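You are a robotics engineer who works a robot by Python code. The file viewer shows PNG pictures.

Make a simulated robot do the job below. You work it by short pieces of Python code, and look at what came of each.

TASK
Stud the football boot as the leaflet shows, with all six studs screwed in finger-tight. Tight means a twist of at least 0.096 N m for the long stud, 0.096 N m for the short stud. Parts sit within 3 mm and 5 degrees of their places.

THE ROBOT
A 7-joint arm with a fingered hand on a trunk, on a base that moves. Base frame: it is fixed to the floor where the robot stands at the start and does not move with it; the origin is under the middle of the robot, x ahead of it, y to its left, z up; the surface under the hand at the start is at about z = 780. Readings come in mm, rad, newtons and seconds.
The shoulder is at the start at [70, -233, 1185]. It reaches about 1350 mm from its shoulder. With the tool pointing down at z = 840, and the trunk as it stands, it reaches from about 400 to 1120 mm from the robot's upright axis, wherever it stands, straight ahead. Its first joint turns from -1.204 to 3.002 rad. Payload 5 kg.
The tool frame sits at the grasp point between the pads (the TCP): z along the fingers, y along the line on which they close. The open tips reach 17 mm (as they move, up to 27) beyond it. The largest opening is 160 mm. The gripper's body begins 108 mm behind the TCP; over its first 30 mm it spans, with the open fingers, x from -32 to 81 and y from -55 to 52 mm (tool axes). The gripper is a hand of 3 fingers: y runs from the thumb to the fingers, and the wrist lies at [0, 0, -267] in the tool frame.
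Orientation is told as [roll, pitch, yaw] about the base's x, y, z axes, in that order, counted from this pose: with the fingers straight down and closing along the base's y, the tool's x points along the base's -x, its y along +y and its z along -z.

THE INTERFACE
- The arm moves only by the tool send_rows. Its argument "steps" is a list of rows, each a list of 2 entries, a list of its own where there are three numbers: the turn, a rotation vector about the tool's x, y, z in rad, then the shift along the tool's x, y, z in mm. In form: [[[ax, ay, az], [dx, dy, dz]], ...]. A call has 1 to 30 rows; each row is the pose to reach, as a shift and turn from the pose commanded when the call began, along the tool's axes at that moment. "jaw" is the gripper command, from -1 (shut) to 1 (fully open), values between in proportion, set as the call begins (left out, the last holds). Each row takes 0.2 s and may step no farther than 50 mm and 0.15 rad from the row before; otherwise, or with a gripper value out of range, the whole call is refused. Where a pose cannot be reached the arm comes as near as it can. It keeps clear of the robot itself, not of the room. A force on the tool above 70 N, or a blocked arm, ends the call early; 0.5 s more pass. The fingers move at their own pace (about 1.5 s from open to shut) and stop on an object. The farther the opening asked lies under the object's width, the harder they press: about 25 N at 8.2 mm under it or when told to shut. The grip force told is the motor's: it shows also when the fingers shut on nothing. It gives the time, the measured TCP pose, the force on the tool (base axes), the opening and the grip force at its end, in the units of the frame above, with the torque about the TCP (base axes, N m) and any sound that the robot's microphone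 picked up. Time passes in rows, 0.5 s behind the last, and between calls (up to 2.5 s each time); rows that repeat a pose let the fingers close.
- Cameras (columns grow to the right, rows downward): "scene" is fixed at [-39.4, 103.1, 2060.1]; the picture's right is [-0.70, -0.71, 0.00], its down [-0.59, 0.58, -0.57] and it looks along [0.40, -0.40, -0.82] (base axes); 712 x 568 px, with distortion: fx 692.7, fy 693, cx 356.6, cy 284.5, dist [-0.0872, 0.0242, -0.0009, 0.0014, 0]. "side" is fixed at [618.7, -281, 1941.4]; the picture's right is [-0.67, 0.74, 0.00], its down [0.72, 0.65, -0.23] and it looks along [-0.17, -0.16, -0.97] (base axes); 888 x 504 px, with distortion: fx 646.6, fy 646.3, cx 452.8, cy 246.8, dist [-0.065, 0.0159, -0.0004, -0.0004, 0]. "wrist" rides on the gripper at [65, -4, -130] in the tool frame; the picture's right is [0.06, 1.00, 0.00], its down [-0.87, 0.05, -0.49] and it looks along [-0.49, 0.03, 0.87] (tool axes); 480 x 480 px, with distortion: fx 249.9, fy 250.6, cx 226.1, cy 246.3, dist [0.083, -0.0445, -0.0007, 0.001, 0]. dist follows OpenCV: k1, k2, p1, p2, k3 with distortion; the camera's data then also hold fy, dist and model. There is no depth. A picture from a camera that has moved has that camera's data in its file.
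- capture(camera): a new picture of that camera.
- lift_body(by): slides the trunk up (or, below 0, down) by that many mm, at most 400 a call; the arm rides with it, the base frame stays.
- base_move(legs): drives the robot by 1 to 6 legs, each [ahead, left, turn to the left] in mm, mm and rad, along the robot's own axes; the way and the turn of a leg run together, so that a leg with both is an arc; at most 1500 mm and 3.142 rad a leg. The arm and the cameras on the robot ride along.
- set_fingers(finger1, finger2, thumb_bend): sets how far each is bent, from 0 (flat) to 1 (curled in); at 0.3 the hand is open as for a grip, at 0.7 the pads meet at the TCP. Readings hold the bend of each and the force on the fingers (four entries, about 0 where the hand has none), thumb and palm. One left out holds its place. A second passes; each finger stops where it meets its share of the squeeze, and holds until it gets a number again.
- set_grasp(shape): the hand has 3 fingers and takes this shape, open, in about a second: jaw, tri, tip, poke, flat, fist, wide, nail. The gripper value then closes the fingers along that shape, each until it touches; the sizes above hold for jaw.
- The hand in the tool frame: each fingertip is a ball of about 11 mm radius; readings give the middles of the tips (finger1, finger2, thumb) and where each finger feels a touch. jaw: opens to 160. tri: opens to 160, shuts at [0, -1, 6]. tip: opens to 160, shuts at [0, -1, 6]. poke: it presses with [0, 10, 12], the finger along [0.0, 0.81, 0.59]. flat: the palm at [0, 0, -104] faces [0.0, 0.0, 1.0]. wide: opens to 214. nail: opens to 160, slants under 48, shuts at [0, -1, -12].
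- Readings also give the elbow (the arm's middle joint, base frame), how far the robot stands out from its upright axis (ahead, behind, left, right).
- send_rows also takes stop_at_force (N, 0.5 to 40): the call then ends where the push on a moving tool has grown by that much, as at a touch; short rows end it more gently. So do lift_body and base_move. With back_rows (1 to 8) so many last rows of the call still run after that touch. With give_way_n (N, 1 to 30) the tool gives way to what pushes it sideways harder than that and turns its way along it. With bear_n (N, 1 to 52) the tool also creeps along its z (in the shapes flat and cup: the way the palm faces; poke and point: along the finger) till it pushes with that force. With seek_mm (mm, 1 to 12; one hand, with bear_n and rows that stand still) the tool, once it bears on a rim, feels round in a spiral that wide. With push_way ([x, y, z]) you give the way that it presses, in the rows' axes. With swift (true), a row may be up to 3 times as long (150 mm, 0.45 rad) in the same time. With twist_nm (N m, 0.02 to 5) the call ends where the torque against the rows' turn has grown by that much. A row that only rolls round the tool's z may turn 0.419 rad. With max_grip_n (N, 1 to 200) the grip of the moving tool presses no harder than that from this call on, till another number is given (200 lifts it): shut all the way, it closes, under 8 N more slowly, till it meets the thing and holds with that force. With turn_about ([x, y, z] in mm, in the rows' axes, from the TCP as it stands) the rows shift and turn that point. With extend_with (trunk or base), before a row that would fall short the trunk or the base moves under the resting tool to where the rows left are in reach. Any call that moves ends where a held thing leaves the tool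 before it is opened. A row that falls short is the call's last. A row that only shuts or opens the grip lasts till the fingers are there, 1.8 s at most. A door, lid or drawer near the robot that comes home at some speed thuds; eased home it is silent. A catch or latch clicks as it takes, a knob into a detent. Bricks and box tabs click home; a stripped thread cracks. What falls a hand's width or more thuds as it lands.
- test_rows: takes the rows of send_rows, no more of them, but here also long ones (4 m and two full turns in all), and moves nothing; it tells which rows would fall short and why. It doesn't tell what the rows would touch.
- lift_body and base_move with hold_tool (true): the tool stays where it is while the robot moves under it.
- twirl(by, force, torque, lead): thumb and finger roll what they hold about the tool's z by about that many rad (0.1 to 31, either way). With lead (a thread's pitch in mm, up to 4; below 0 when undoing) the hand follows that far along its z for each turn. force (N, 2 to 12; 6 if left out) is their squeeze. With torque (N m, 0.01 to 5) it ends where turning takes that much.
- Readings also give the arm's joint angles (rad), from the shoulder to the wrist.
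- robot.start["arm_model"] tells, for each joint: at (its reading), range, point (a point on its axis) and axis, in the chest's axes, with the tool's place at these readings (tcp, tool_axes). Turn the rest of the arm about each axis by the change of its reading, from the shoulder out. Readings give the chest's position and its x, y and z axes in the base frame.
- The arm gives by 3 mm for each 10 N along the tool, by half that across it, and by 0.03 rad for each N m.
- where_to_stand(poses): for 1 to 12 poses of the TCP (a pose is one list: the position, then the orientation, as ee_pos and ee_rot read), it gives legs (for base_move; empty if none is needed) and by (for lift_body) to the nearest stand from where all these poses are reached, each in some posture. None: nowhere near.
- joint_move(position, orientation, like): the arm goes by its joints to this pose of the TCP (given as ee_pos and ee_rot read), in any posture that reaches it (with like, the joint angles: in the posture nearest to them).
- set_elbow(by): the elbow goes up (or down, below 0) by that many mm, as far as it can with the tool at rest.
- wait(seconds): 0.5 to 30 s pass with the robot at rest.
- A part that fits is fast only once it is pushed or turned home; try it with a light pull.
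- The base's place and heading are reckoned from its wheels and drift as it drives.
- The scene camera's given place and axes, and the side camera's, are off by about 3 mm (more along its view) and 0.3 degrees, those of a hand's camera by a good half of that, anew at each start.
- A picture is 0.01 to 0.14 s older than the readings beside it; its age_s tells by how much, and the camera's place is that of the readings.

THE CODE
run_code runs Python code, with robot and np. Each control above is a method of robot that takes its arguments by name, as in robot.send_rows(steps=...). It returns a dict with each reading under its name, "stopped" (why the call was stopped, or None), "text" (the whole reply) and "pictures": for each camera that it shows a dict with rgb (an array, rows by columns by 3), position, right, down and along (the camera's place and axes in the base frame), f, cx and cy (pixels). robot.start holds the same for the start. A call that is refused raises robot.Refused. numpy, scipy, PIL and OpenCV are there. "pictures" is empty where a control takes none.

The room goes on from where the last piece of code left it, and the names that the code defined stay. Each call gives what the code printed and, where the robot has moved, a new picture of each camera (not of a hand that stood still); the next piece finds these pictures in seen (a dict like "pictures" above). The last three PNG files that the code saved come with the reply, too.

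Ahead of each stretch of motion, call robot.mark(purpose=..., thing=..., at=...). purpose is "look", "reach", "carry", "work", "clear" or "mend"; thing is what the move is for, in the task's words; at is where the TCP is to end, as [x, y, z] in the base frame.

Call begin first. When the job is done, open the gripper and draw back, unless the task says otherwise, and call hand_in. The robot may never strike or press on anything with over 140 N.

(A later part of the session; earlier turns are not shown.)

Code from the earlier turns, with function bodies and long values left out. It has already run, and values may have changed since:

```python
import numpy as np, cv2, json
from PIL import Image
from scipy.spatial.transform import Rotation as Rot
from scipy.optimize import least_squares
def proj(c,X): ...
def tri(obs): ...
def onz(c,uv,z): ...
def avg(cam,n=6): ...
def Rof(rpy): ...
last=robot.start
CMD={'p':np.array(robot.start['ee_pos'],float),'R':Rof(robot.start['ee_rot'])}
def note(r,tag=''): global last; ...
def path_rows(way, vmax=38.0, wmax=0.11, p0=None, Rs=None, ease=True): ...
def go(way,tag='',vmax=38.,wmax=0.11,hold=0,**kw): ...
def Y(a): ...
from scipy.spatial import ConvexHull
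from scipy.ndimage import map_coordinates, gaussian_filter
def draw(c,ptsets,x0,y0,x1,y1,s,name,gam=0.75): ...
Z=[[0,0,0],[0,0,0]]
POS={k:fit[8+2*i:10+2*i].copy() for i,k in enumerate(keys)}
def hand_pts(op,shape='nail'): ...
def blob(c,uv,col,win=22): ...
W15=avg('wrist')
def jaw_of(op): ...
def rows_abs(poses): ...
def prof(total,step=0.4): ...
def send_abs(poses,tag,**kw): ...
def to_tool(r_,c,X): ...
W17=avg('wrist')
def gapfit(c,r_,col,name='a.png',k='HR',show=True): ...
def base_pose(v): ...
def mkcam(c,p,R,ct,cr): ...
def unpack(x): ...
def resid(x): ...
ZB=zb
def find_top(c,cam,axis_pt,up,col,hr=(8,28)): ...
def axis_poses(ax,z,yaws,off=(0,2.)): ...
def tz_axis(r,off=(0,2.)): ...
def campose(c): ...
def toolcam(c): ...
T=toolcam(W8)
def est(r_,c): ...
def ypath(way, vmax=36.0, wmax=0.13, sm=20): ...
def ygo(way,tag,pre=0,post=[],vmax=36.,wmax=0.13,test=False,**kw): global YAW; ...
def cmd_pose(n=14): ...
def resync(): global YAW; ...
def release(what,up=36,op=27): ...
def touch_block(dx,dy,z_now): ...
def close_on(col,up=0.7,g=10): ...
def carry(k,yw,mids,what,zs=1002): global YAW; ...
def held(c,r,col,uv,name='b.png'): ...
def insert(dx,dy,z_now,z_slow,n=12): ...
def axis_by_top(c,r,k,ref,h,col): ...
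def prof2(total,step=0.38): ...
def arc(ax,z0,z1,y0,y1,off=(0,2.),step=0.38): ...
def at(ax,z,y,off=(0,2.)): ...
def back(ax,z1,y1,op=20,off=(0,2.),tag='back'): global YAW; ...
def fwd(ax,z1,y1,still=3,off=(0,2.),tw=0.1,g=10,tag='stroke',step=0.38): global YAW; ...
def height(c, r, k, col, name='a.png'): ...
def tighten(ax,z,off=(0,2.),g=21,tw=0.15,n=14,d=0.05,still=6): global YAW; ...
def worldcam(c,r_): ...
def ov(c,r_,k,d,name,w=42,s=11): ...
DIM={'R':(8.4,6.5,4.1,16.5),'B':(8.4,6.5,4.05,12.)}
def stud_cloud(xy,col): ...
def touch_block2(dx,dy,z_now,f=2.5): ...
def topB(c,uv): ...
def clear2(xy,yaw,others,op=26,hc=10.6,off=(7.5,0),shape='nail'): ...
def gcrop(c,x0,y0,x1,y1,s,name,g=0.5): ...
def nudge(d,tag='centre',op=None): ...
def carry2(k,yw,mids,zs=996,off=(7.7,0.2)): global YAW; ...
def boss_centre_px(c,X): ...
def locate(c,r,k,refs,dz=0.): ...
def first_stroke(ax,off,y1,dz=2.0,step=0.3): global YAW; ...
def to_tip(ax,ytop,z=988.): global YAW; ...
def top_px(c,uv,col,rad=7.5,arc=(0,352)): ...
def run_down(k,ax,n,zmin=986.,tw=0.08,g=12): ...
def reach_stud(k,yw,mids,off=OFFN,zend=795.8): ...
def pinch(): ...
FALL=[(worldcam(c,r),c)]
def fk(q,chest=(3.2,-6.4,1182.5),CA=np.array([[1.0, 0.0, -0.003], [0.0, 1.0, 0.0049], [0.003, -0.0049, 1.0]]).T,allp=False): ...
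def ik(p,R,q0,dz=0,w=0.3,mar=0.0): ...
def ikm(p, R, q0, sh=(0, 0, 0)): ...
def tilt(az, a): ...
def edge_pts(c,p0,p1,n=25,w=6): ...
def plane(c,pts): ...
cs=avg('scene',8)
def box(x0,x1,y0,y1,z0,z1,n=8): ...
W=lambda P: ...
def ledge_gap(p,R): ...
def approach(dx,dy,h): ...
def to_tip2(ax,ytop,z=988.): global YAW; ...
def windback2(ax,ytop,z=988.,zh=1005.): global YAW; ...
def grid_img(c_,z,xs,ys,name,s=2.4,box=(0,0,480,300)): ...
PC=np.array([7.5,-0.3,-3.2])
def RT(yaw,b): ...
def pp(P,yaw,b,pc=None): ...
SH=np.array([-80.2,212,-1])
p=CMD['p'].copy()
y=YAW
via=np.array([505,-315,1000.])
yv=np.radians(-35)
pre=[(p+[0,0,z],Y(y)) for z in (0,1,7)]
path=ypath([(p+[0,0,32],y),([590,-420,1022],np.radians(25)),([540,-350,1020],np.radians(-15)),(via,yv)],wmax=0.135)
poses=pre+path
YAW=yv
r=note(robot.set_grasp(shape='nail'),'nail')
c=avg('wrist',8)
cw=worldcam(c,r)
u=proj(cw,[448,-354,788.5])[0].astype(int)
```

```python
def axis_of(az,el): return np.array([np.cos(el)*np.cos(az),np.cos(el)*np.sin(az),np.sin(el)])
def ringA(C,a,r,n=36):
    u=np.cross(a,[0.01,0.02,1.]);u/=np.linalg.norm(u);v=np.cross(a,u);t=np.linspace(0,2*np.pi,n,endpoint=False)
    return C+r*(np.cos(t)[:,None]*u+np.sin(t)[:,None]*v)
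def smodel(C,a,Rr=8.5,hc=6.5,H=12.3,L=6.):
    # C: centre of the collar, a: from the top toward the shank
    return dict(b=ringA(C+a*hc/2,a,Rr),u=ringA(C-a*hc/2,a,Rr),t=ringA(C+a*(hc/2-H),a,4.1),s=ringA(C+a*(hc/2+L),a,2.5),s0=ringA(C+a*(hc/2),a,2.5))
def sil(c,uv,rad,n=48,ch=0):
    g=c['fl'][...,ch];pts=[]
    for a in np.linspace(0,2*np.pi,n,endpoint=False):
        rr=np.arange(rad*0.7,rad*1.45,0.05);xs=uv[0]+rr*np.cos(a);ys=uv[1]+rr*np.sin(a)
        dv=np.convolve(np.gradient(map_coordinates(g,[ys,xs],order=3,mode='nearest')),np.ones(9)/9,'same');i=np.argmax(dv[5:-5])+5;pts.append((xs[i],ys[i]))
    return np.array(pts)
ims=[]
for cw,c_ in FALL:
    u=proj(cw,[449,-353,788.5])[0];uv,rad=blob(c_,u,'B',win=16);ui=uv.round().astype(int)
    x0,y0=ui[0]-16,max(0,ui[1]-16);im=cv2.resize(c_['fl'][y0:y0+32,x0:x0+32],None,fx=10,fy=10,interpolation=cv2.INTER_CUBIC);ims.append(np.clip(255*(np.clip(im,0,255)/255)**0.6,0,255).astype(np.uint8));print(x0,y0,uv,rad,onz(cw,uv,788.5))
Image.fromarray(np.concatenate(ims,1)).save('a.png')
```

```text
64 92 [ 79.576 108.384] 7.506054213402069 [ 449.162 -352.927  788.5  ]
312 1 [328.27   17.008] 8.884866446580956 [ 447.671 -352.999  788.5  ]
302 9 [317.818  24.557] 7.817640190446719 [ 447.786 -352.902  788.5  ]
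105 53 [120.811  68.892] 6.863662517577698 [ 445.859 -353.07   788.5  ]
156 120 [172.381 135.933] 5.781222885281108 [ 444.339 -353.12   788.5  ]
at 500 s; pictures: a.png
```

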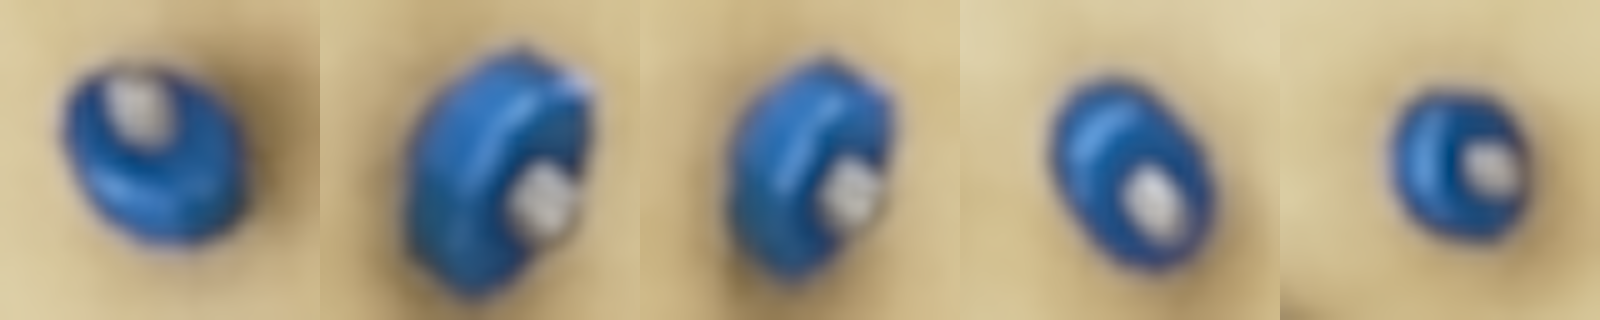

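```python
from scipy.ndimage import gaussian_filter
def softhull(pp,X,Y_,sig):
    h=ConvexHull(pp);d=(np.stack([X,Y_],-1)@h.equations[:,:2].T+h.equations[:,2]).max(-1)
    from scipy.special import ndtr
    return ndtr(-d/sig)
def masks(cam,C,a,X,Y_,sig=0.75,duv=(0,0),**kw):
    m=smodel(C,a,**kw);head=softhull(proj(cam,np.r_[m['b'],m['u'],m['t']])+duv,X,Y_,sig);sh=softhull(proj(cam,np.r_[m['s'],m['s0']])+duv,X,Y_,sig)
    front=(np.array(cam['position'])-(C+a*3.25))@a>0
    return (head*(1-sh),sh) if front else (head,sh*(1-head))
def resid(cam,c_,C,a,box,wt=None,duv=(0,0),**kw):
    x0,y0,x1,y1=box;Y_,X=np.mgrid[y0:y1,x0:x1].astype(float);h,s=masks(cam,C,a,X,Y_,duv=duv,**kw);bg=np.clip(1-h-s,0,1)
    xn=(X-X.mean())/10;yn=(Y_-Y_.mean())/10
    A=np.stack([bg,bg*xn,bg*yn,bg*xn*xn,bg*yn*yn,bg*xn*yn,h,h*xn,h*yn,s],-1).reshape(-1,10);v=c_['fl'][y0:y1,x0:x1,0].ravel()
    w=np.ones(len(v)) if wt is None else wt.ravel()
    co=np.linalg.lstsq(A*w[:,None],v*w,rcond=None)[0];return (A@co-v)*w
views=[]
for cw,c_ in FALL:
    uv,rad=blob(c_,proj(cw,[448,-353,788.5])[0],'B',win=16);ui=uv.round().astype(int);views.append((cw,c_,(ui[0]-15,max(0,ui[1]-16),ui[0]+16,ui[1]+17)))
def f(x):
    a=axis_of(x[0],x[1]);return np.concatenate([resid(cw,c_,np.r_[x[5+2*i:7+2*i],788.7],a,bx,Rr=x[2],L=x[3],hc=x[4]) for i,(cw,c_,bx) in enumerate(views)])
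s=least_squares(f,np.r_[1.1,0.66,8.5,6,6.5,449.5,-352.5,448,-352.5,448,-352.5,446.5,-352.5,445,-352.5],diff_step=None,x_scale=[.05,.05]+[1]*13,loss='soft_l1',f_scale=10)
print(np.degrees(s.x[:2]),s.x[2:5],s.x[5:].reshape(-1,2),np.std(s.fun))
```

```text
[65.961 39.274] [8.458 4.642 7.33 ] [[ 449.787 -351.784]
 [ 448.577 -351.634]
 [ 448.815 -351.715]
 [ 447.064 -351.799]
 [ 445.727 -351.788]] 11.200823158542661
at 500 s; pictures: none, as the robot has not moved
```

```python
def hand_full(op):
    hp=hand_pts(op,'nail').copy();hp[:,2]-=12
    # the finger roots stay at the palm however far the hand is open
    ex=[]
    for z in (-108,-125,-145,-167):
        for x in (-20,0,20):
            for y in (-43,-20,0,20,40): ex.append([x,y,z,13])
    for z in (-190,-220,-250,-280,-310): ex.append([0,0,z,46])
    for x in (30,45,60): ex.append([x,-4,-140,9])
    ex.append([70,-4,-137,14])
    return np.r_[hp,ex]
def boxd(P,lo,hi):
    d=np.maximum(np.array(lo)-P,P-np.array(hi));return np.linalg.norm(np.maximum(d,0),axis=1)+np.minimum(d.max(1),0)
def gaps(p,R,op):
    h=hand_full(op);P=h[:,:3]@R.T+p;r_=h[:,3];g={}
    g['boot']=(boxd(P,(418,-520,835),(700,-406,992))-r_).min()
    g['plate']=(boxd(P,(443,-500,780),(600,-386,791))-r_).min()
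    g['table']=(P[:,2]-780-r_).min()
    g['block']=(boxd(P,(468,-300,780),(590,-70,794.1))-r_).min()
    g['white']=min((np.linalg.norm(P[:,None]-(stud_cloud(POS[k],'W')+[0,0,ZB])[None],axis=2)-r_[:,None]).min() for k in ('W1','W2'))
    g['leaflet']=(((615+(P[:,1]+345)*0.133+0.55*(P[:,2]-790))-P[:,0])*0.87-r_).min()
    return {k:round(float(v)) for k,v in g.items()}
FC=np.array([446.4,-351.8,788.7]);yp=np.radians(-114);bp=np.radians(10)
pf,Rf=pp(FC,yp,bp);print(pf,gaps(pf,Rf,26))
hov=pf-Rf@[0,0,14]
way=[([488,-300,940],RT(np.radians(-70),np.radians(4))),(pf-Rf@[0,0,70]+[6,10,0],RT(np.radians(-105),np.radians(9))),(hov,Rf)]
rows=path_rows(way,vmax=30,wmax=0.12);print(len(rows),robot.test_rows(steps=rows)['text'])
for i,(rv,sh) in enumerate(rows):
    p_=CMD['p']+CMD['R']@sh;R_=CMD['R']@Rot.from_rotvec(rv).as_matrix();print(i,p_.round(),gaps(p_,R_,max(26,160-21*i)))
```

```text
[ 443.444 -359.177  786.851] {'boot': 2, 'plate': 1, 'table': 6, 'block': 43, 'white': 108, 'leaflet': 92}
15 every row is in reach
fingertips at the last pose, as now bent (base frame): [[531.0, -381.0, 791.0], [518.0, -407.0, 796.0], [362.0, -321.0, 795.0]]
0 [ 504. -314.  996.] {'boot': 10, 'plate': 205, 'table': 216, 'block': 203, 'white': 196, 'leaflet': 137}
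1 [ 502. -312.  988.] {'boot': 11, 'plate': 198, 'table': 208, 'block': 195, 'white': 189, 'leaflet': 134}
2 [ 499. -309.  977.] {'boot': 21, 'plate': 189, 'table': 198, 'block': 184, 'white': 180, 'leaflet': 131}
3 [ 496. -307.  967.] {'boot': 33, 'plate': 181, 'table': 187, 'block': 173, 'white': 170, 'leaflet': 130}
4 [ 492. -304.  956.] {'boot': 48, 'plate': 174, 'table': 176, 'block': 162, 'white': 161, 'leaflet': 130}
5 [ 489. -301.  945.] {'boot': 63, 'plate': 168, 'table': 165, 'block': 151, 'white': 152, 'leaflet': 132}
6 [ 485. -304.  932.] {'boot': 73, 'plate': 158, 'table': 152, 'block': 138, 'white': 143, 'leaflet': 136}
7 [ 479. -310.  917.] {'boot': 73, 'plate': 144, 'table': 137, 'block': 123, 'white': 135, 'leaflet': 135}
8 [ 473. -317.  902.] {'boot': 66, 'plate': 126, 'table': 121, 'block': 107, 'white': 128, 'leaflet': 131}
9 [ 467. -324.  887.] {'boot': 57, 'plate': 109, 'table': 106, 'block': 92, 'white': 124, 'leaflet': 129}
10 [ 461. -331.  872.] {'boot': 46, 'plate': 92, 'table': 91, 'block': 79, 'white': 122, 'leaflet': 124}
11 [ 455. -338.  855.] {'boot': 32, 'plate': 73, 'table': 74, 'block': 65, 'white': 122, 'leaflet': 119}
12 [ 450. -347.  829.] {'boot': 19, 'plate': 45, 'table': 48, 'block': 49, 'white': 123, 'leaflet': 109}
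13 [ 446. -354.  810.] {'boot': 9, 'plate': 24, 'table': 28, 'block': 43, 'white': 125, 'leaflet': 102}
14 [ 444. -357.  801.] {'boot': 4, 'plate': 15, 'table': 19, 'block': 43, 'white': 119, 'leaflet': 98}
at 500 s; pictures: scene, wrist, side
```

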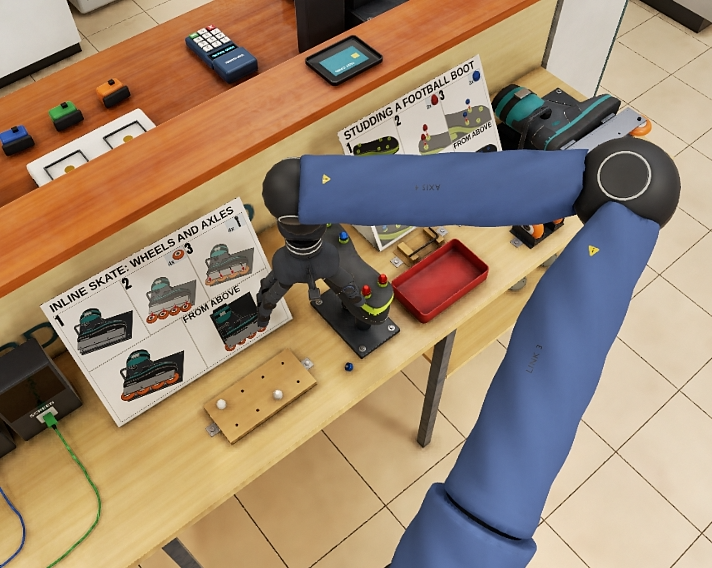

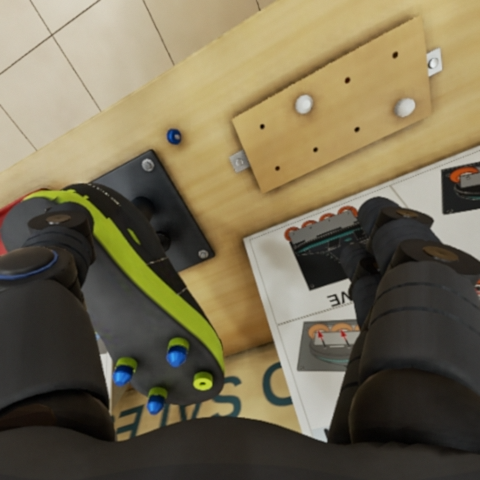

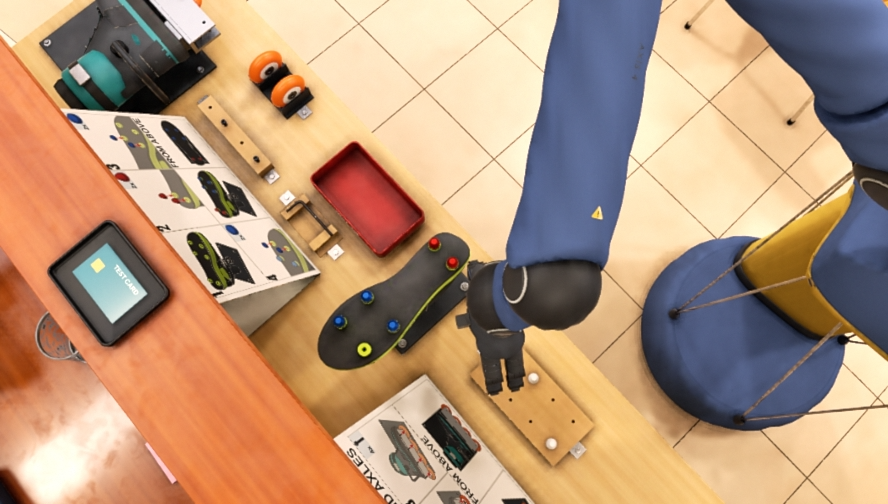

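```python
bp=np.radians(13);pf,Rf=pp(FC,yp,bp);print(pf,gaps(pf,Rf,25))
hov=pf-Rf@[0,0,15]
way=[([494,-292,960],RT(np.radians(-60),np.radians(3))),(pf-Rf@[0,0,70]+[5,8,0],RT(np.radians(-106),np.radians(12))),(hov,Rf)]
rows=path_rows(way,vmax=30,wmax=0.125);t=robot.test_rows(steps=rows)['text'];print(len(rows),t);assert 'every row is in reach' in t
print([gaps(CMD['p']+CMD['R']@sh,CMD['R']@Rot.from_rotvec(rv).as_matrix(),max(26,160-21*i))['boot'] for i,(rv,sh) in enumerate(rows)])
robot.mark(purpose="mend",thing="pick up the short blue stud that fell on the table",at=[round(float(v),1) for v in pf])
r=go(way,'over fallen',vmax=30,wmax=0.125,jaw=jaw_of(27));YAW=yp;print(r['joint angles'],r['fingertips'])
c=avg('wrist',8);cw=worldcam(c,r);u=proj(cw,FC)[0].astype(int);print(u)
m=smodel(FC,axis_of(np.radians(66),np.radians(39)),L=4.6)
draw(c,[(proj(cw,np.r_[m['b'],m['u'],m['t'],m['s']]),(0,255,0))],u[0]-45,u[1]-40,u[0]+45,u[1]+40,11,'a.png',0.6)
```

```text
[ 443.409 -359.256  787.269] {'boot': 5, 'plate': 3, 'table': 5, 'block': 42, 'white': 101, 'leaflet': 92}
14 every row is in reach
fingertips at the last pose, as now bent (base frame): [[531.0, -380.0, 792.0], [518.0, -407.0, 799.0], [362.0, -321.0, 796.0]]
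[10, 14, 29, 47, 60, 68, 75, 70, 60, 49, 38, 23, 12, 7]
over fallen | t 503.5 stop: None | pos [442.9, -356.5, 803.1] rot [-0.003, -0.23, -1.991] | F [0.9, -0.6, 1.0] T [-0.02, 0.02, 0.02] | open 28.3 grip 0.1
[-0.656, 2.131, 0.253, 2.164, -1.162, 0.047, 2.855] [[15.0, 24.3, -11.8], [-14.8, 24.4, -12.2], [0.1, -26.2, -12.5]]
[226 214]
at 504 s; pictures: scene, wrist, side, a.png
```

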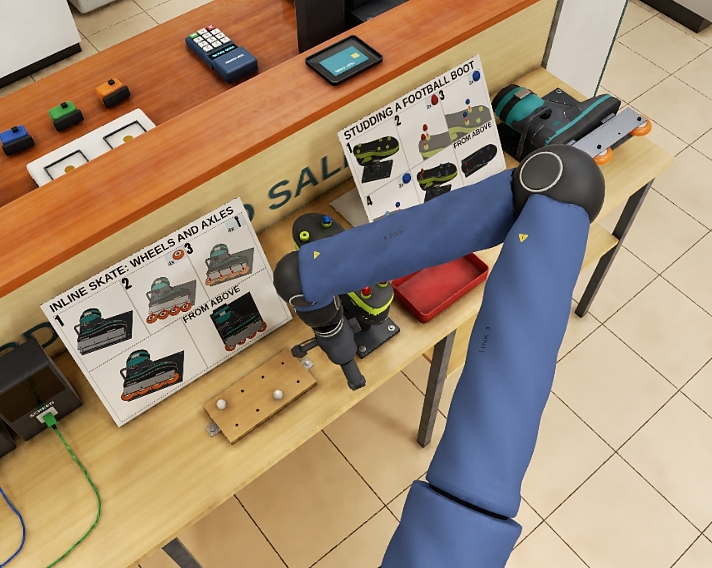

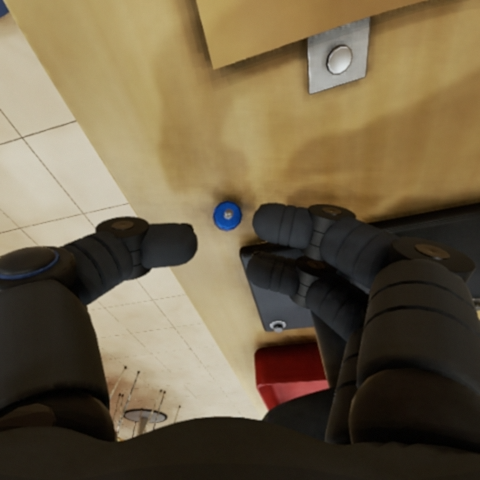

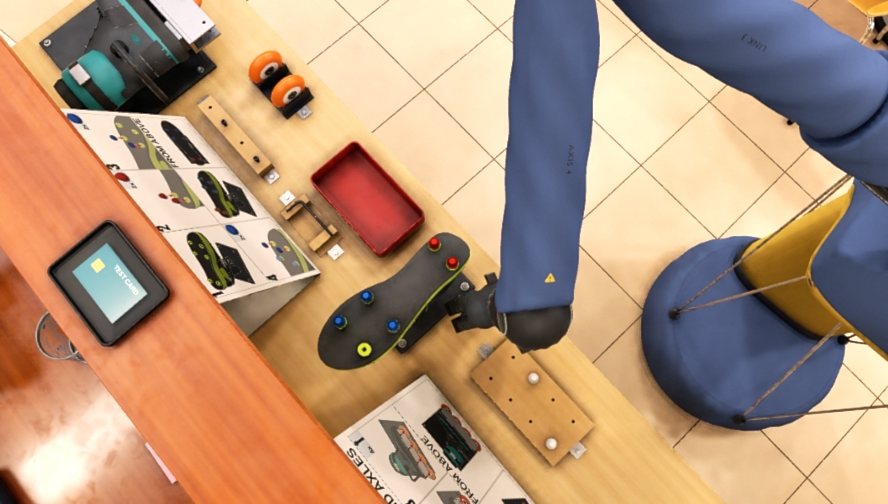

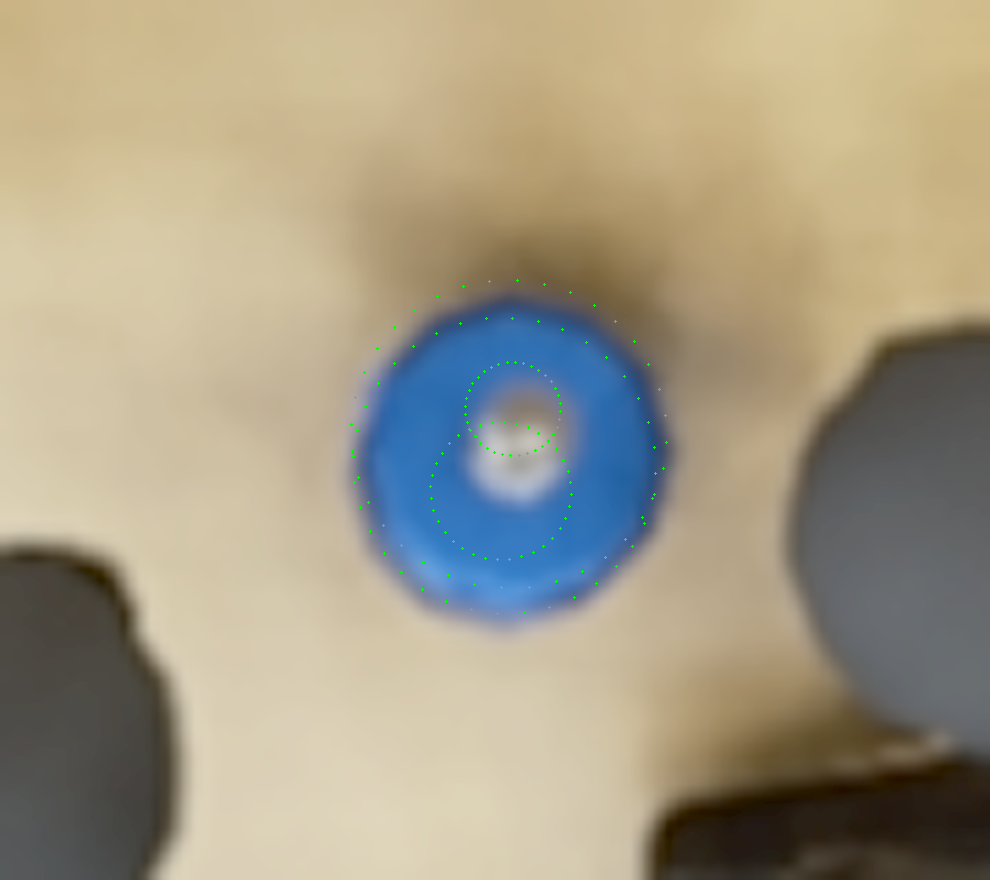

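```python
FALL.append((cw,c))
ui=np.array([227,215]);bx=(ui[0]-21,ui[1]-21,ui[0]+21,ui[1]+21)
def f(x): return resid(cw,c,np.r_[x[2:4],788.7],axis_of(x[0],x[1]),bx,Rr=x[4],L=4.8,hc=6.8,sig=0.65)
s=least_squares(f,[1.15,0.7,446.4,-351.8,8.4],x_scale=[.05,.05,1,1,1],loss='soft_l1',f_scale=10);print(np.degrees(s.x[:2]),s.x[2:],np.std(s.fun))
Cw=np.r_[s.x[2:4],788.7];print('in tool',to_tool(r,c,Cw),Rof(r['ee_rot']).T@axis_of(*s.x[:2]),est(r,c),CMD['p'])
m=smodel(Cw,axis_of(*s.x[:2]),L=4.8,Rr=s.x[4],hc=6.8)
draw(c,[(proj(cw,np.r_[m['b'],m['u']]),(0,255,0)),(proj(cw,np.r_[m['s'],m['s0']]),(255,0,0))],u[0]-30,u[1]-30,u[0]+30,u[1]+30,15,'a.png',0.6)
# table height from the block's corner / all views
print(tri([(cw_,proj(cw_,np.r_[xy,788.7])[0]) for (cw_,_),xy in zip(FALL[3:],[[447.064,-351.799],[445.727,-351.788],s.x[2:4]])]))
```

```text
[60.673 46.04 ] [ 446.338 -352.577    8.492] 13.200503209479043
in tool [ 8.081  1.788 13.175] [ 0.509  0.061 -0.859] [ 442.758 -356.303  803.375] [ 444.781 -356.173  801.885]
(array([ 446.5  , -351.532,  789.963]), [np.float64(0.6014618406142669), np.float64(0.7677523731716649), np.float64(0.2508833561288022)])
at 504 s; pictures: a.png
```

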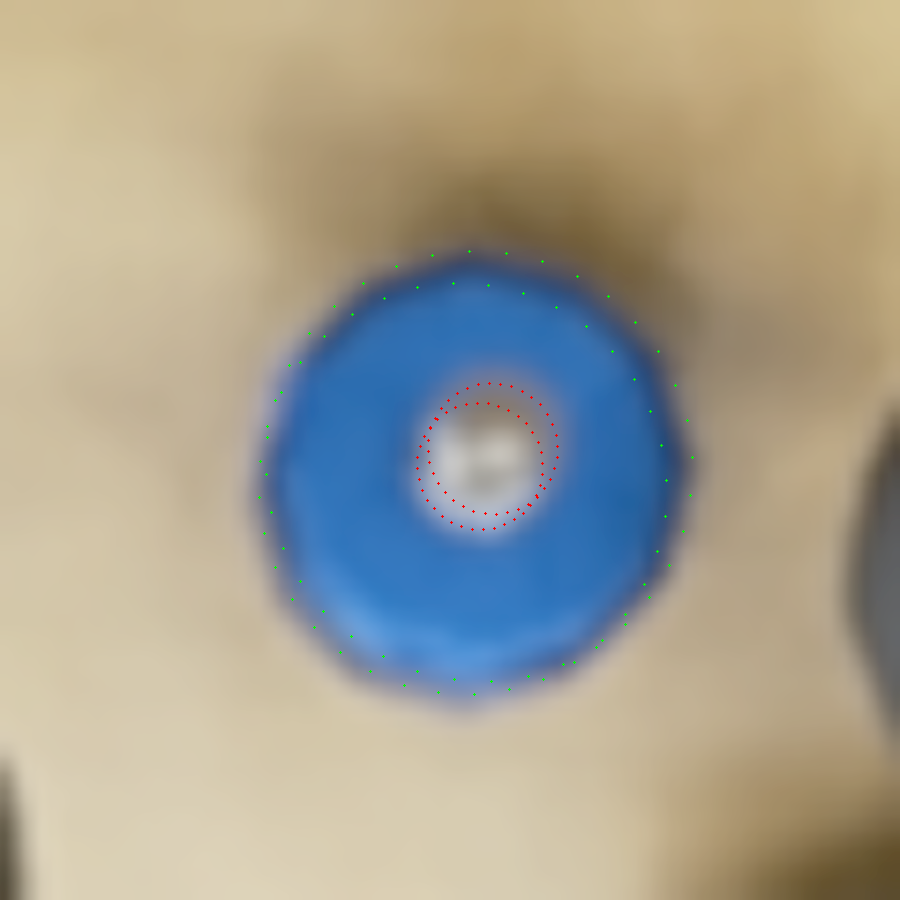

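```python
views.append((cw,c,bx))
def f(x):
    a=axis_of(x[0],x[1]);return np.concatenate([resid(cw_,c_,np.r_[x[6+2*i:8+2*i],788.7],a,b_,Rr=x[2],L=x[3],hc=x[4],H=x[5],sig=0.7) for i,(cw_,c_,b_) in enumerate(views)])
s=least_squares(f,np.r_[1.1,0.72,8.5,5,6.5,12.3,449.5,-352,448.5,-351.7,448.5,-351.7,447,-351.8,445.7,-351.8,446.3,-352.5],x_scale=[.05,.05]+[1]*16,loss='soft_l1',f_scale=10)
print(np.degrees(s.x[:2]),s.x[2:6],s.x[6:].reshape(-1,2),np.std(s.fun))
ims=[]
for i,(cw_,c_,b_) in enumerate(views):
    m=smodel(np.r_[s.x[6+2*i:8+2*i],788.7],axis_of(*s.x[:2]),Rr=s.x[2],L=s.x[3],hc=s.x[4],H=s.x[5]);cx,cy=(b_[0]+b_[2])//2,max(18,(b_[1]+b_[3])//2)
    draw(c_,[(proj(cw_,np.r_[m['b'],m['u'],m['t']]),(0,255,0)),(proj(cw_,np.r_[m['s']]),(255,0,0))],cx-18,cy-18,cx+18,cy+18,12,'t.png',0.6);ims.append(np.array(Image.open('t.png')))
Image.fromarray(np.concatenate([np.concatenate(ims[:3],1),np.concatenate(ims[3:],1)],0)).save('a.png')
import os;os.remove('t.png')
```

```text
[62.343 44.848] [ 8.476  5.619  6.872 12.197] [[ 449.807 -351.812]
 [ 448.547 -351.752]
 [ 448.798 -351.806]
 [ 446.999 -351.664]
 [ 445.68  -351.691]
 [ 446.352 -352.633]] 12.16348044728452
at 504 s; pictures: a.png
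```

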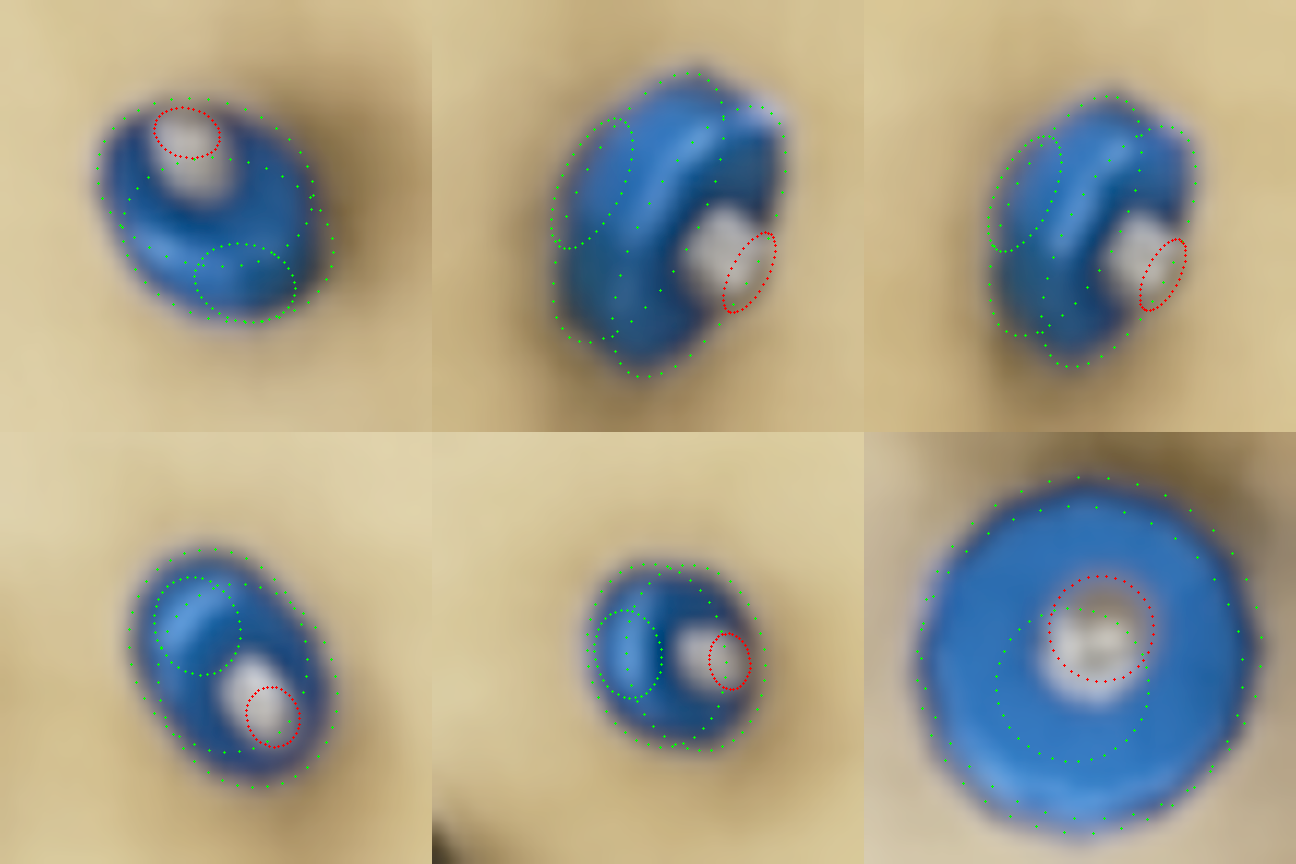

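```python
GEO=dict(Rr=8.48,L=5.7,hc=6.8,H=12.2)
def fit_tool(c,r,C0,a0,zc=None,free_axis=True,name='a.png',mask=None,half=24):
    # pose of the stud in the tool frame; its centre is held on the world plane z=zc (or at C0's depth)
    Rw=Rof(r['ee_rot']);e=est(r,c);up=Rw.T@[0,0,1.];u=proj(T,C0)[0].round().astype(int);bx=(u[0]-half,u[1]-half,u[0]+half,u[1]+half)
    b1=np.cross(a0,[0,1,0.]);b1/=np.linalg.norm(b1);b2=np.cross(a0,b1)
    def par(x):
        z=C0[2] if zc is None else (zc-e[2]-up[0]*x[0]-up[1]*x[1])/up[2]
        a=a0+(x[2]*b1+x[3]*b2 if free_axis else 0);return np.array([x[0],x[1],z]),a/np.linalg.norm(a)
    s=least_squares(lambda x:np.r_[resid(T,c,*par(x),bx,wt=None if mask is None else mask[bx[1]:bx[3],bx[0]:bx[2]],sig=0.7,**GEO),0.01*x[2:]],[C0[0],C0[1],0,0],x_scale=[1,1,.05,.05],loss='soft_l1',f_scale=10)
    C,a=par(s.x);m=smodel(C,a,**GEO)
    if name: draw(c,[(proj(T,np.r_[m['b'],m['u'],m['t']]),(0,255,0)),(proj(T,m['s']),(255,0,0))],u[0]-42,u[1]-36,u[0]+42,u[1]+36,11,name,0.6)
    return C,a,np.std(s.fun)
dyaw=np.radians(-3);Rn=RT(yp+dyaw,bp);d=np.array([0.5,2.0,16.1])
Pn=CMD['p']+CMD['R']@(PC+d);pn=Pn-Rn@PC;p0,R0_=CMD['p'].copy(),CMD['R'].copy()
poses=[(p0+(pn-p0)*b+R0_@[d[0]*(a-b),d[1]*(a-b),0],RT(yp+dyaw*a,bp)) for a,b in ((0.6,0.25),(1,0.6),(1,0.88),(1,1))]
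r=send_abs(poses,'down',jaw=jaw_of(24));YAW=yp+dyaw
c=avg('wrist',6);print(est(r,c),CMD['p'],fit_tool(c,r,np.array([7.5,0,-3.2]),Rn.T@axis_of(np.radians(62),np.radians(45)),789.,half=21))
```

```text
down | t 504.6 stop: None | pos [444.8, -357.7, 785.7] rot [-0.006, -0.23, -2.041] | F [0.2, 0.0, -0.1] T [-0.03, 0.02, -0.03] | open 23.2 grip 0.1
     j7 2.892 tips [[14.8, 22.5, -11.4], [-15.0, 22.3, -12.3], [0.0, -24.5, -12.8]] ff [0.1, 0.0, 0.0, 0.1, 0.0, 0.1] None 
[ 444.731 -357.457  785.609] [ 444.947 -359.683  786.085] (array([ 6.541, -1.66 , -5.004]), array([ 0.51 ,  0.027, -0.86 ]), np.float64(13.16044928106687))
at 505 s; pictures: scene, wrist, side, a.png
```

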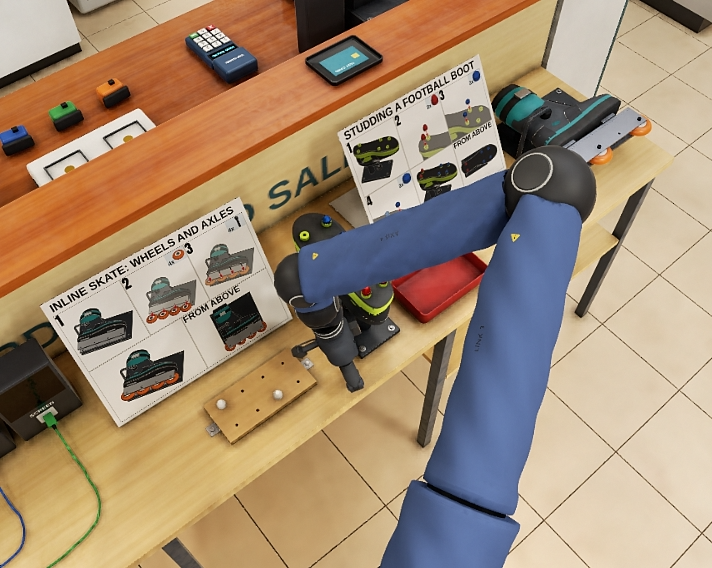

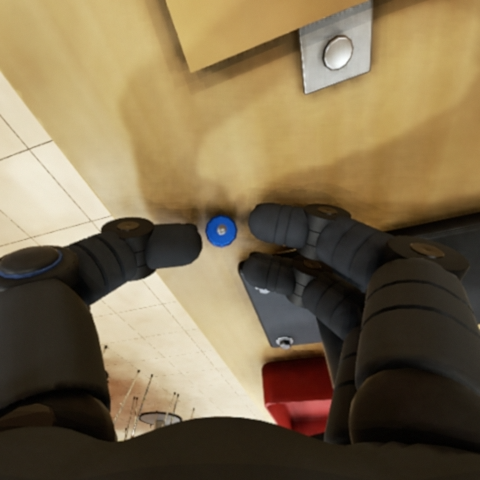

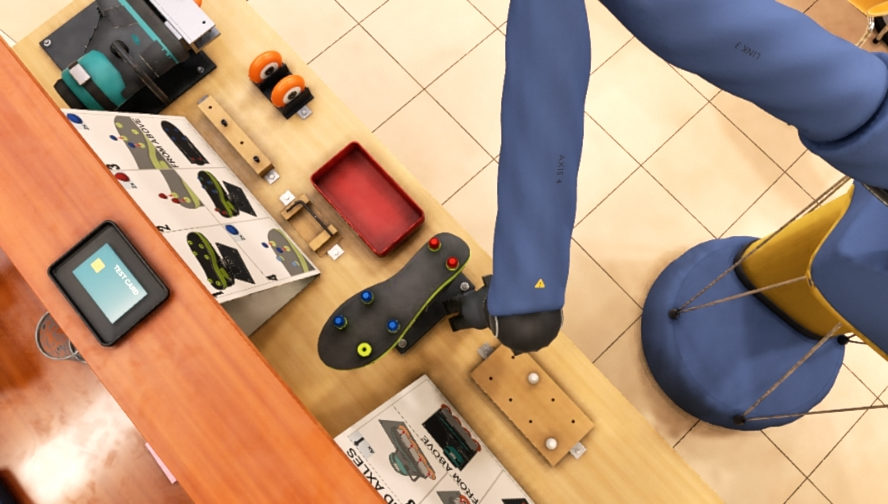

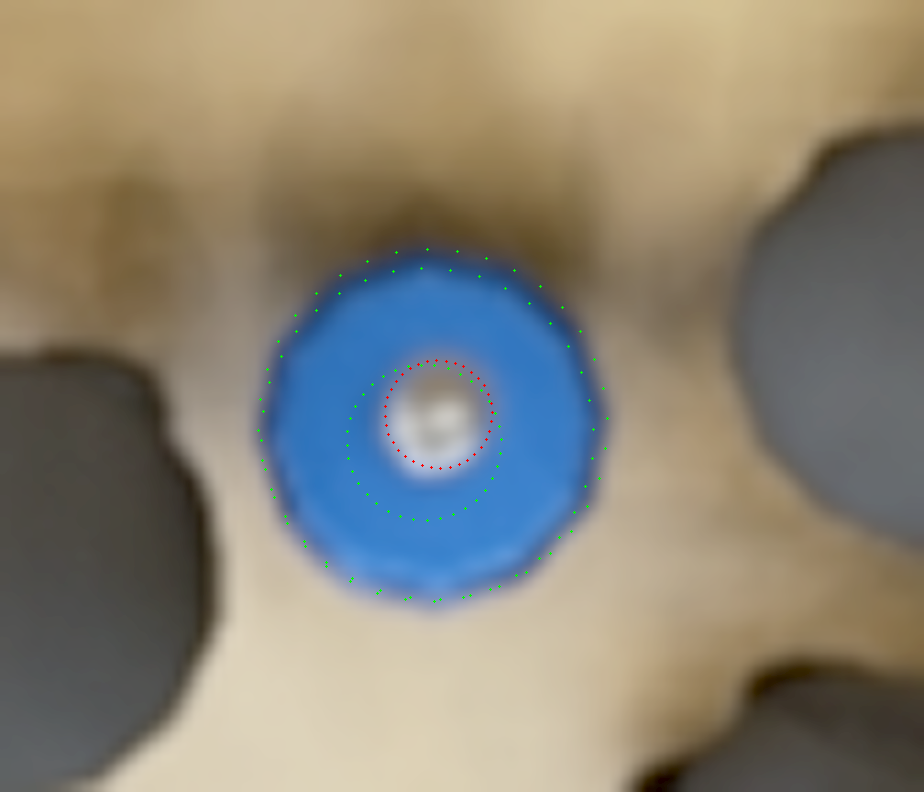

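```python
r=nudge([-1.1,-1.2,-1.6])
c=avg('wrist',6);C,a,e_=fit_tool(c,r,np.array([7.5,0,-3.2]),np.array([0.51,0.027,-0.86]),789.,half=21);print(est(r,c),CMD['p'],C,a,e_)
```

```text
centre | t 505.1 stop: None | pos [443.9, -359.5, 788.2] rot [-0.006, -0.229, -2.041] | F [-0.1, 0.5, 0.3] T [0.03, -0.02, 0.0] | open 23.2 grip 0.1
[ 444.006 -359.007  787.747] [ 443.555 -359.773  787.891] [ 7.381 -0.884 -3.001] [ 0.501  0.021 -0.865] 12.599181843821349
at 505 s; pictures: scene, wrist, side, a.png
```

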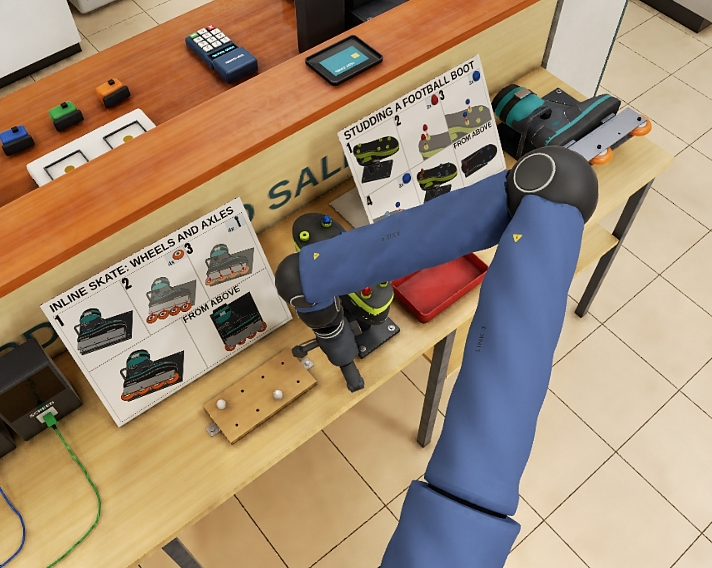

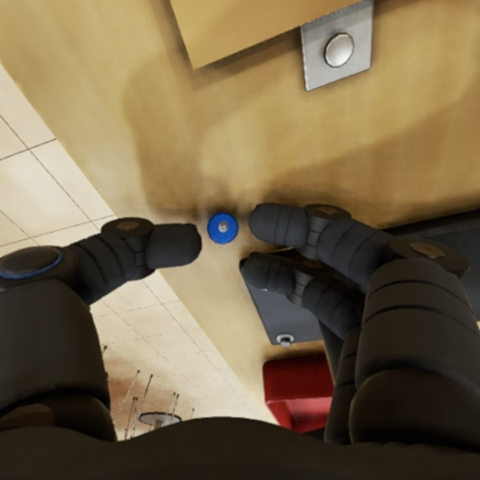

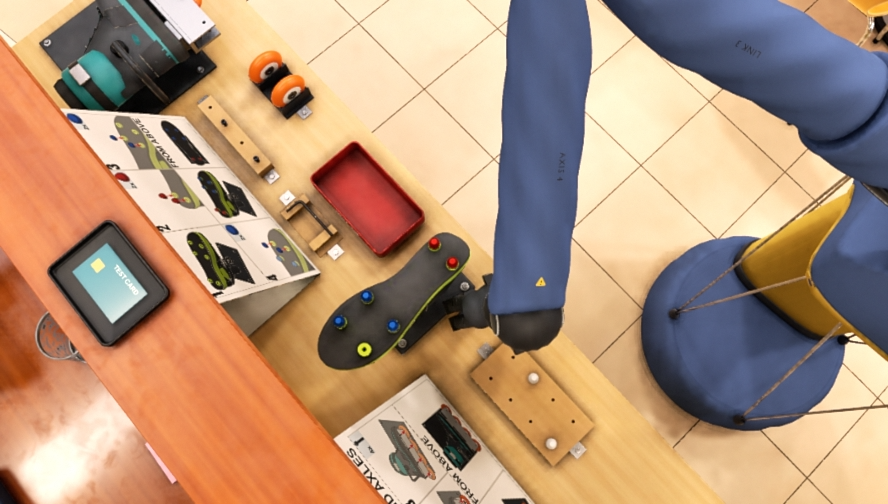

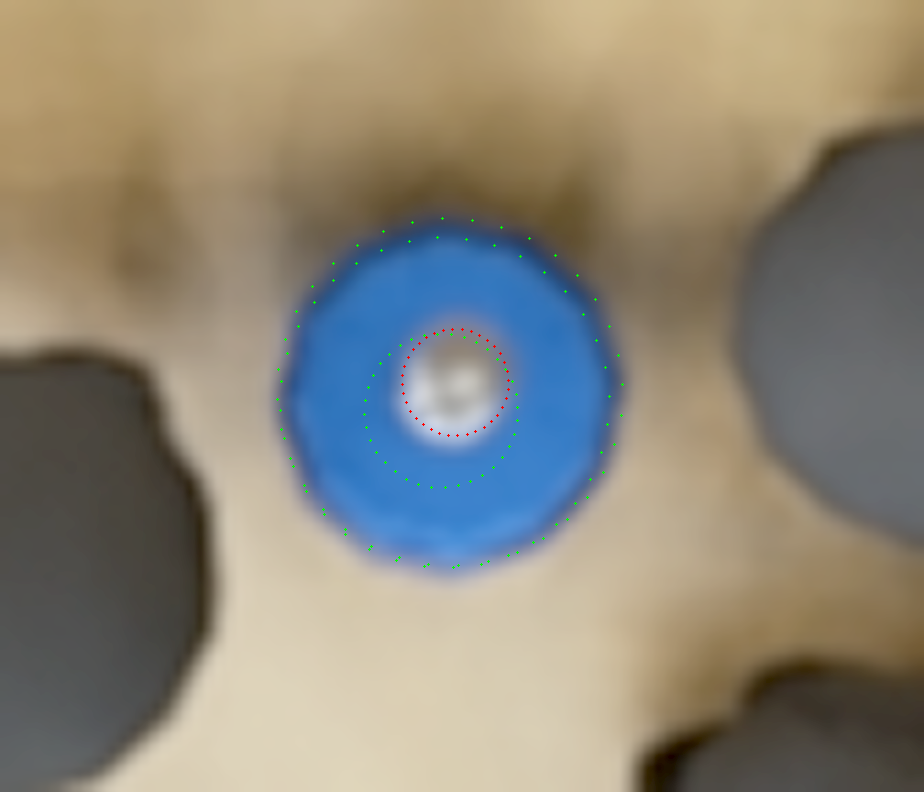

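```python
r=note(robot.send_rows(steps=[Z]*6,jaw=-1,max_grip_n=5),'close');print(r['fingertips'],r['finger forces'],r.get('touch'))
c=avg('wrist',6);gcrop(c,180,185,270,270,11,'a.png',0.6)
```

```text
close | t 507.3 stop: None | pos [443.9, -359.5, 788.0] rot [-0.007, -0.227, -2.041] | F [0.4, -0.5, 0.6] T [0.02, 0.01, 0.02] | open 5.3 grip 4.3
[[15.2, 15.0, -11.0], [-14.7, 10.0, -12.5], [0.3, -17.4, -12.3]] [3.7, 0.0, 0.1, 0.0, 3.7, 0.0] [[8.8, 8.6, -1.2], None, [2.3, -7.5, -2.3]]
at 507 s; pictures: scene, wrist, side, a.png
```

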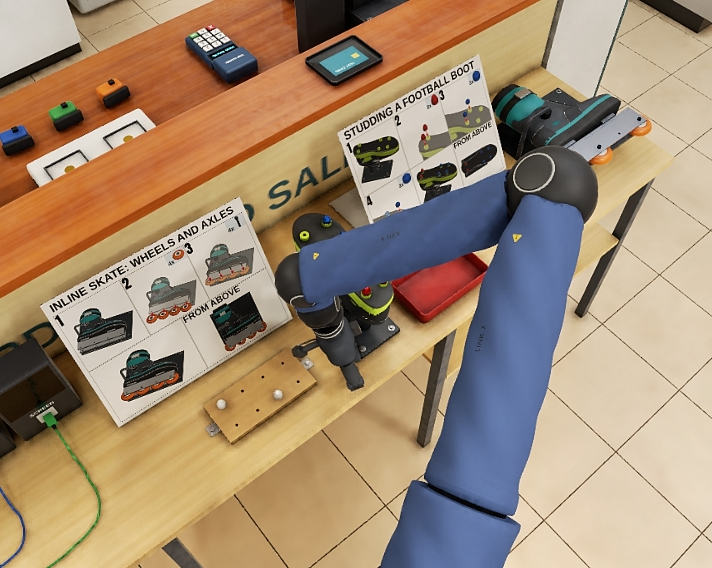

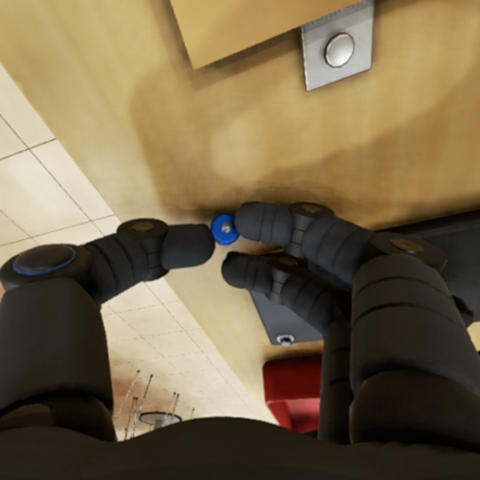

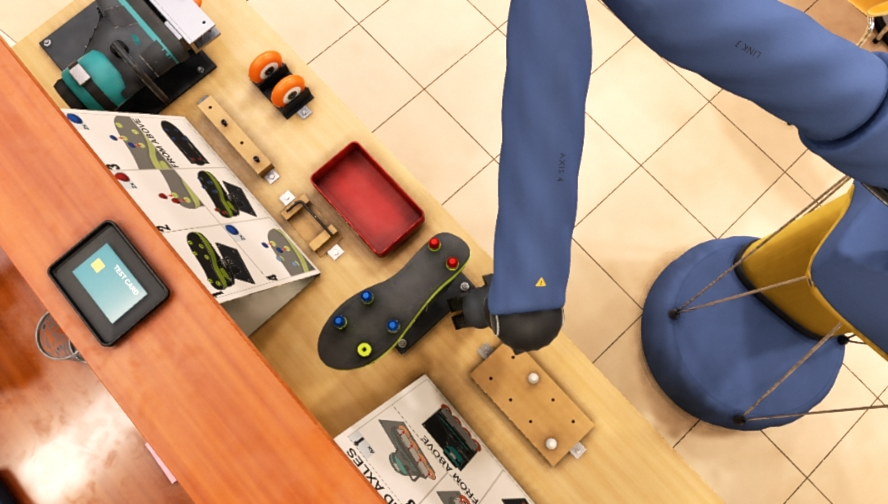

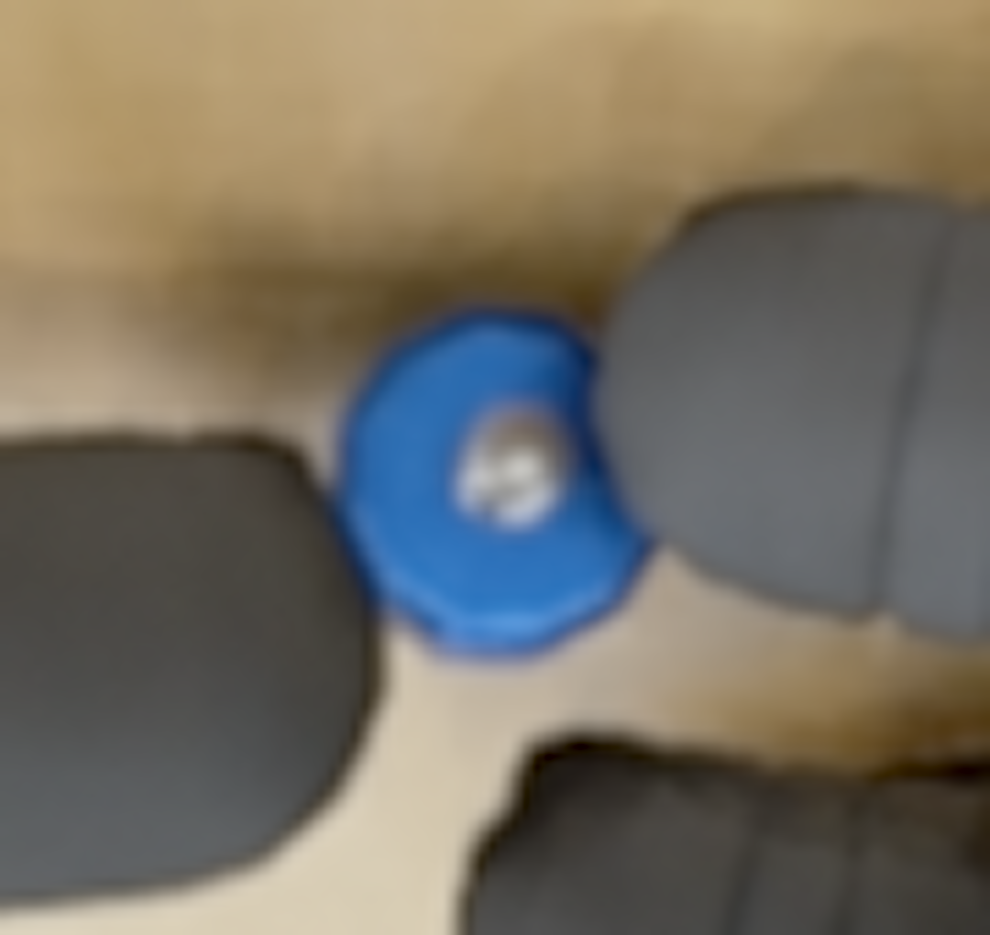

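```python
resync()
robot.mark(purpose="mend",thing="roll the fallen short blue stud upright in the pinch",at=[round(float(v),1) for v in CMD['p']+7*np.array([np.cos(yp+dyaw+np.pi),np.sin(yp+dyaw+np.pi),0])])
def roll(dist,n,bear=2.,pre=2):
    Rc=CMD['R'];azd=YAW+np.pi;h=Rc.T@[np.cos(azd),np.sin(azd),0];dn=Rc.T@[0,0,-1.]
    rows=[Z]*pre+[[[0,0,0],[float(v) for v in h*dist*(i+1)/n]] for i in range(n)]
    r=note(robot.send_rows(steps=rows,bear_n=bear,push_way=[float(v) for v in dn]),'roll');print(r['fingertips'],r['finger forces'],r.get('touch'));return r
r=roll(7,6)
print(r['text'])
c=avg('wrist',6);gcrop(c,180,185,270,270,11,'a.png',0.6)
```

```text
commanded [ 443.259 -359.843  787.932] [-0.001 -0.228 -2.042] 0.26 14 measured [443.9, -359.5, 788.0] [-0.007, -0.227, -2.041]
roll | t 509.1 stop: None | pos [445.5, -352.7, 786.6] rot [-0.008, -0.23, -2.039] | F [-0.7, -1.1, 1.5] T [0.02, 0.02, -0.01] | open 5.5 grip 4.9
[[15.4, 14.1, -11.8], [-15.0, 9.4, -12.9], [0.6, -15.8, -12.6]] [3.8, 0.0, 0.0, 0.1, 4.2, 0.0] [[8.7, 7.9, -3.1], None, [4.3, -8.2, -5.0]]
t: 509.1
ee_pos: [445.5, -352.7, 786.6]
ee_rot: [-0.008, -0.23, -2.039]
wrist_force: [-0.7, -1.1, 1.5]
ft_torque: [0.02, 0.02, -0.01]
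opening: 5.5
finger_force: 4.9
shape: nail
bend: [0.73, 0.75, 0.59]
finger forces: [3.8, 0.0, 0.0, 0.1, 4.2, 0.0]
fingertips: [[15.4, 14.1, -11.8], [-15.0, 9.4, -12.9], [0.6, -15.8, -12.6]]
touch: [[8.7, 7.9, -3.1], -, [4.3, -8.2, -5.0]]
joint angles: [-0.707, 2.142, 0.267, 2.143, -1.141, 0.045, 2.906]
elbow: [218.7, -491.3, 1395.0]
joints allow a turn about the tool's z of: [0.0, -5.934]
trunk travel left (down, up): [-572.0, 368.0]
robot x, y, heading: [-80.2, 211.8, -0.004]
stands out: [635.0, 280.0, 280.0, 810.0]
chest position: [-77.1, 204.6, 1181.9]
chest axes: [[1.0, -0.0051, -0.0031], [0.0051, 1.0, 0.0054], [0.003, -0.0054, 1.0]]
at 509 s; pictures: scene, wrist, side, a.png
```

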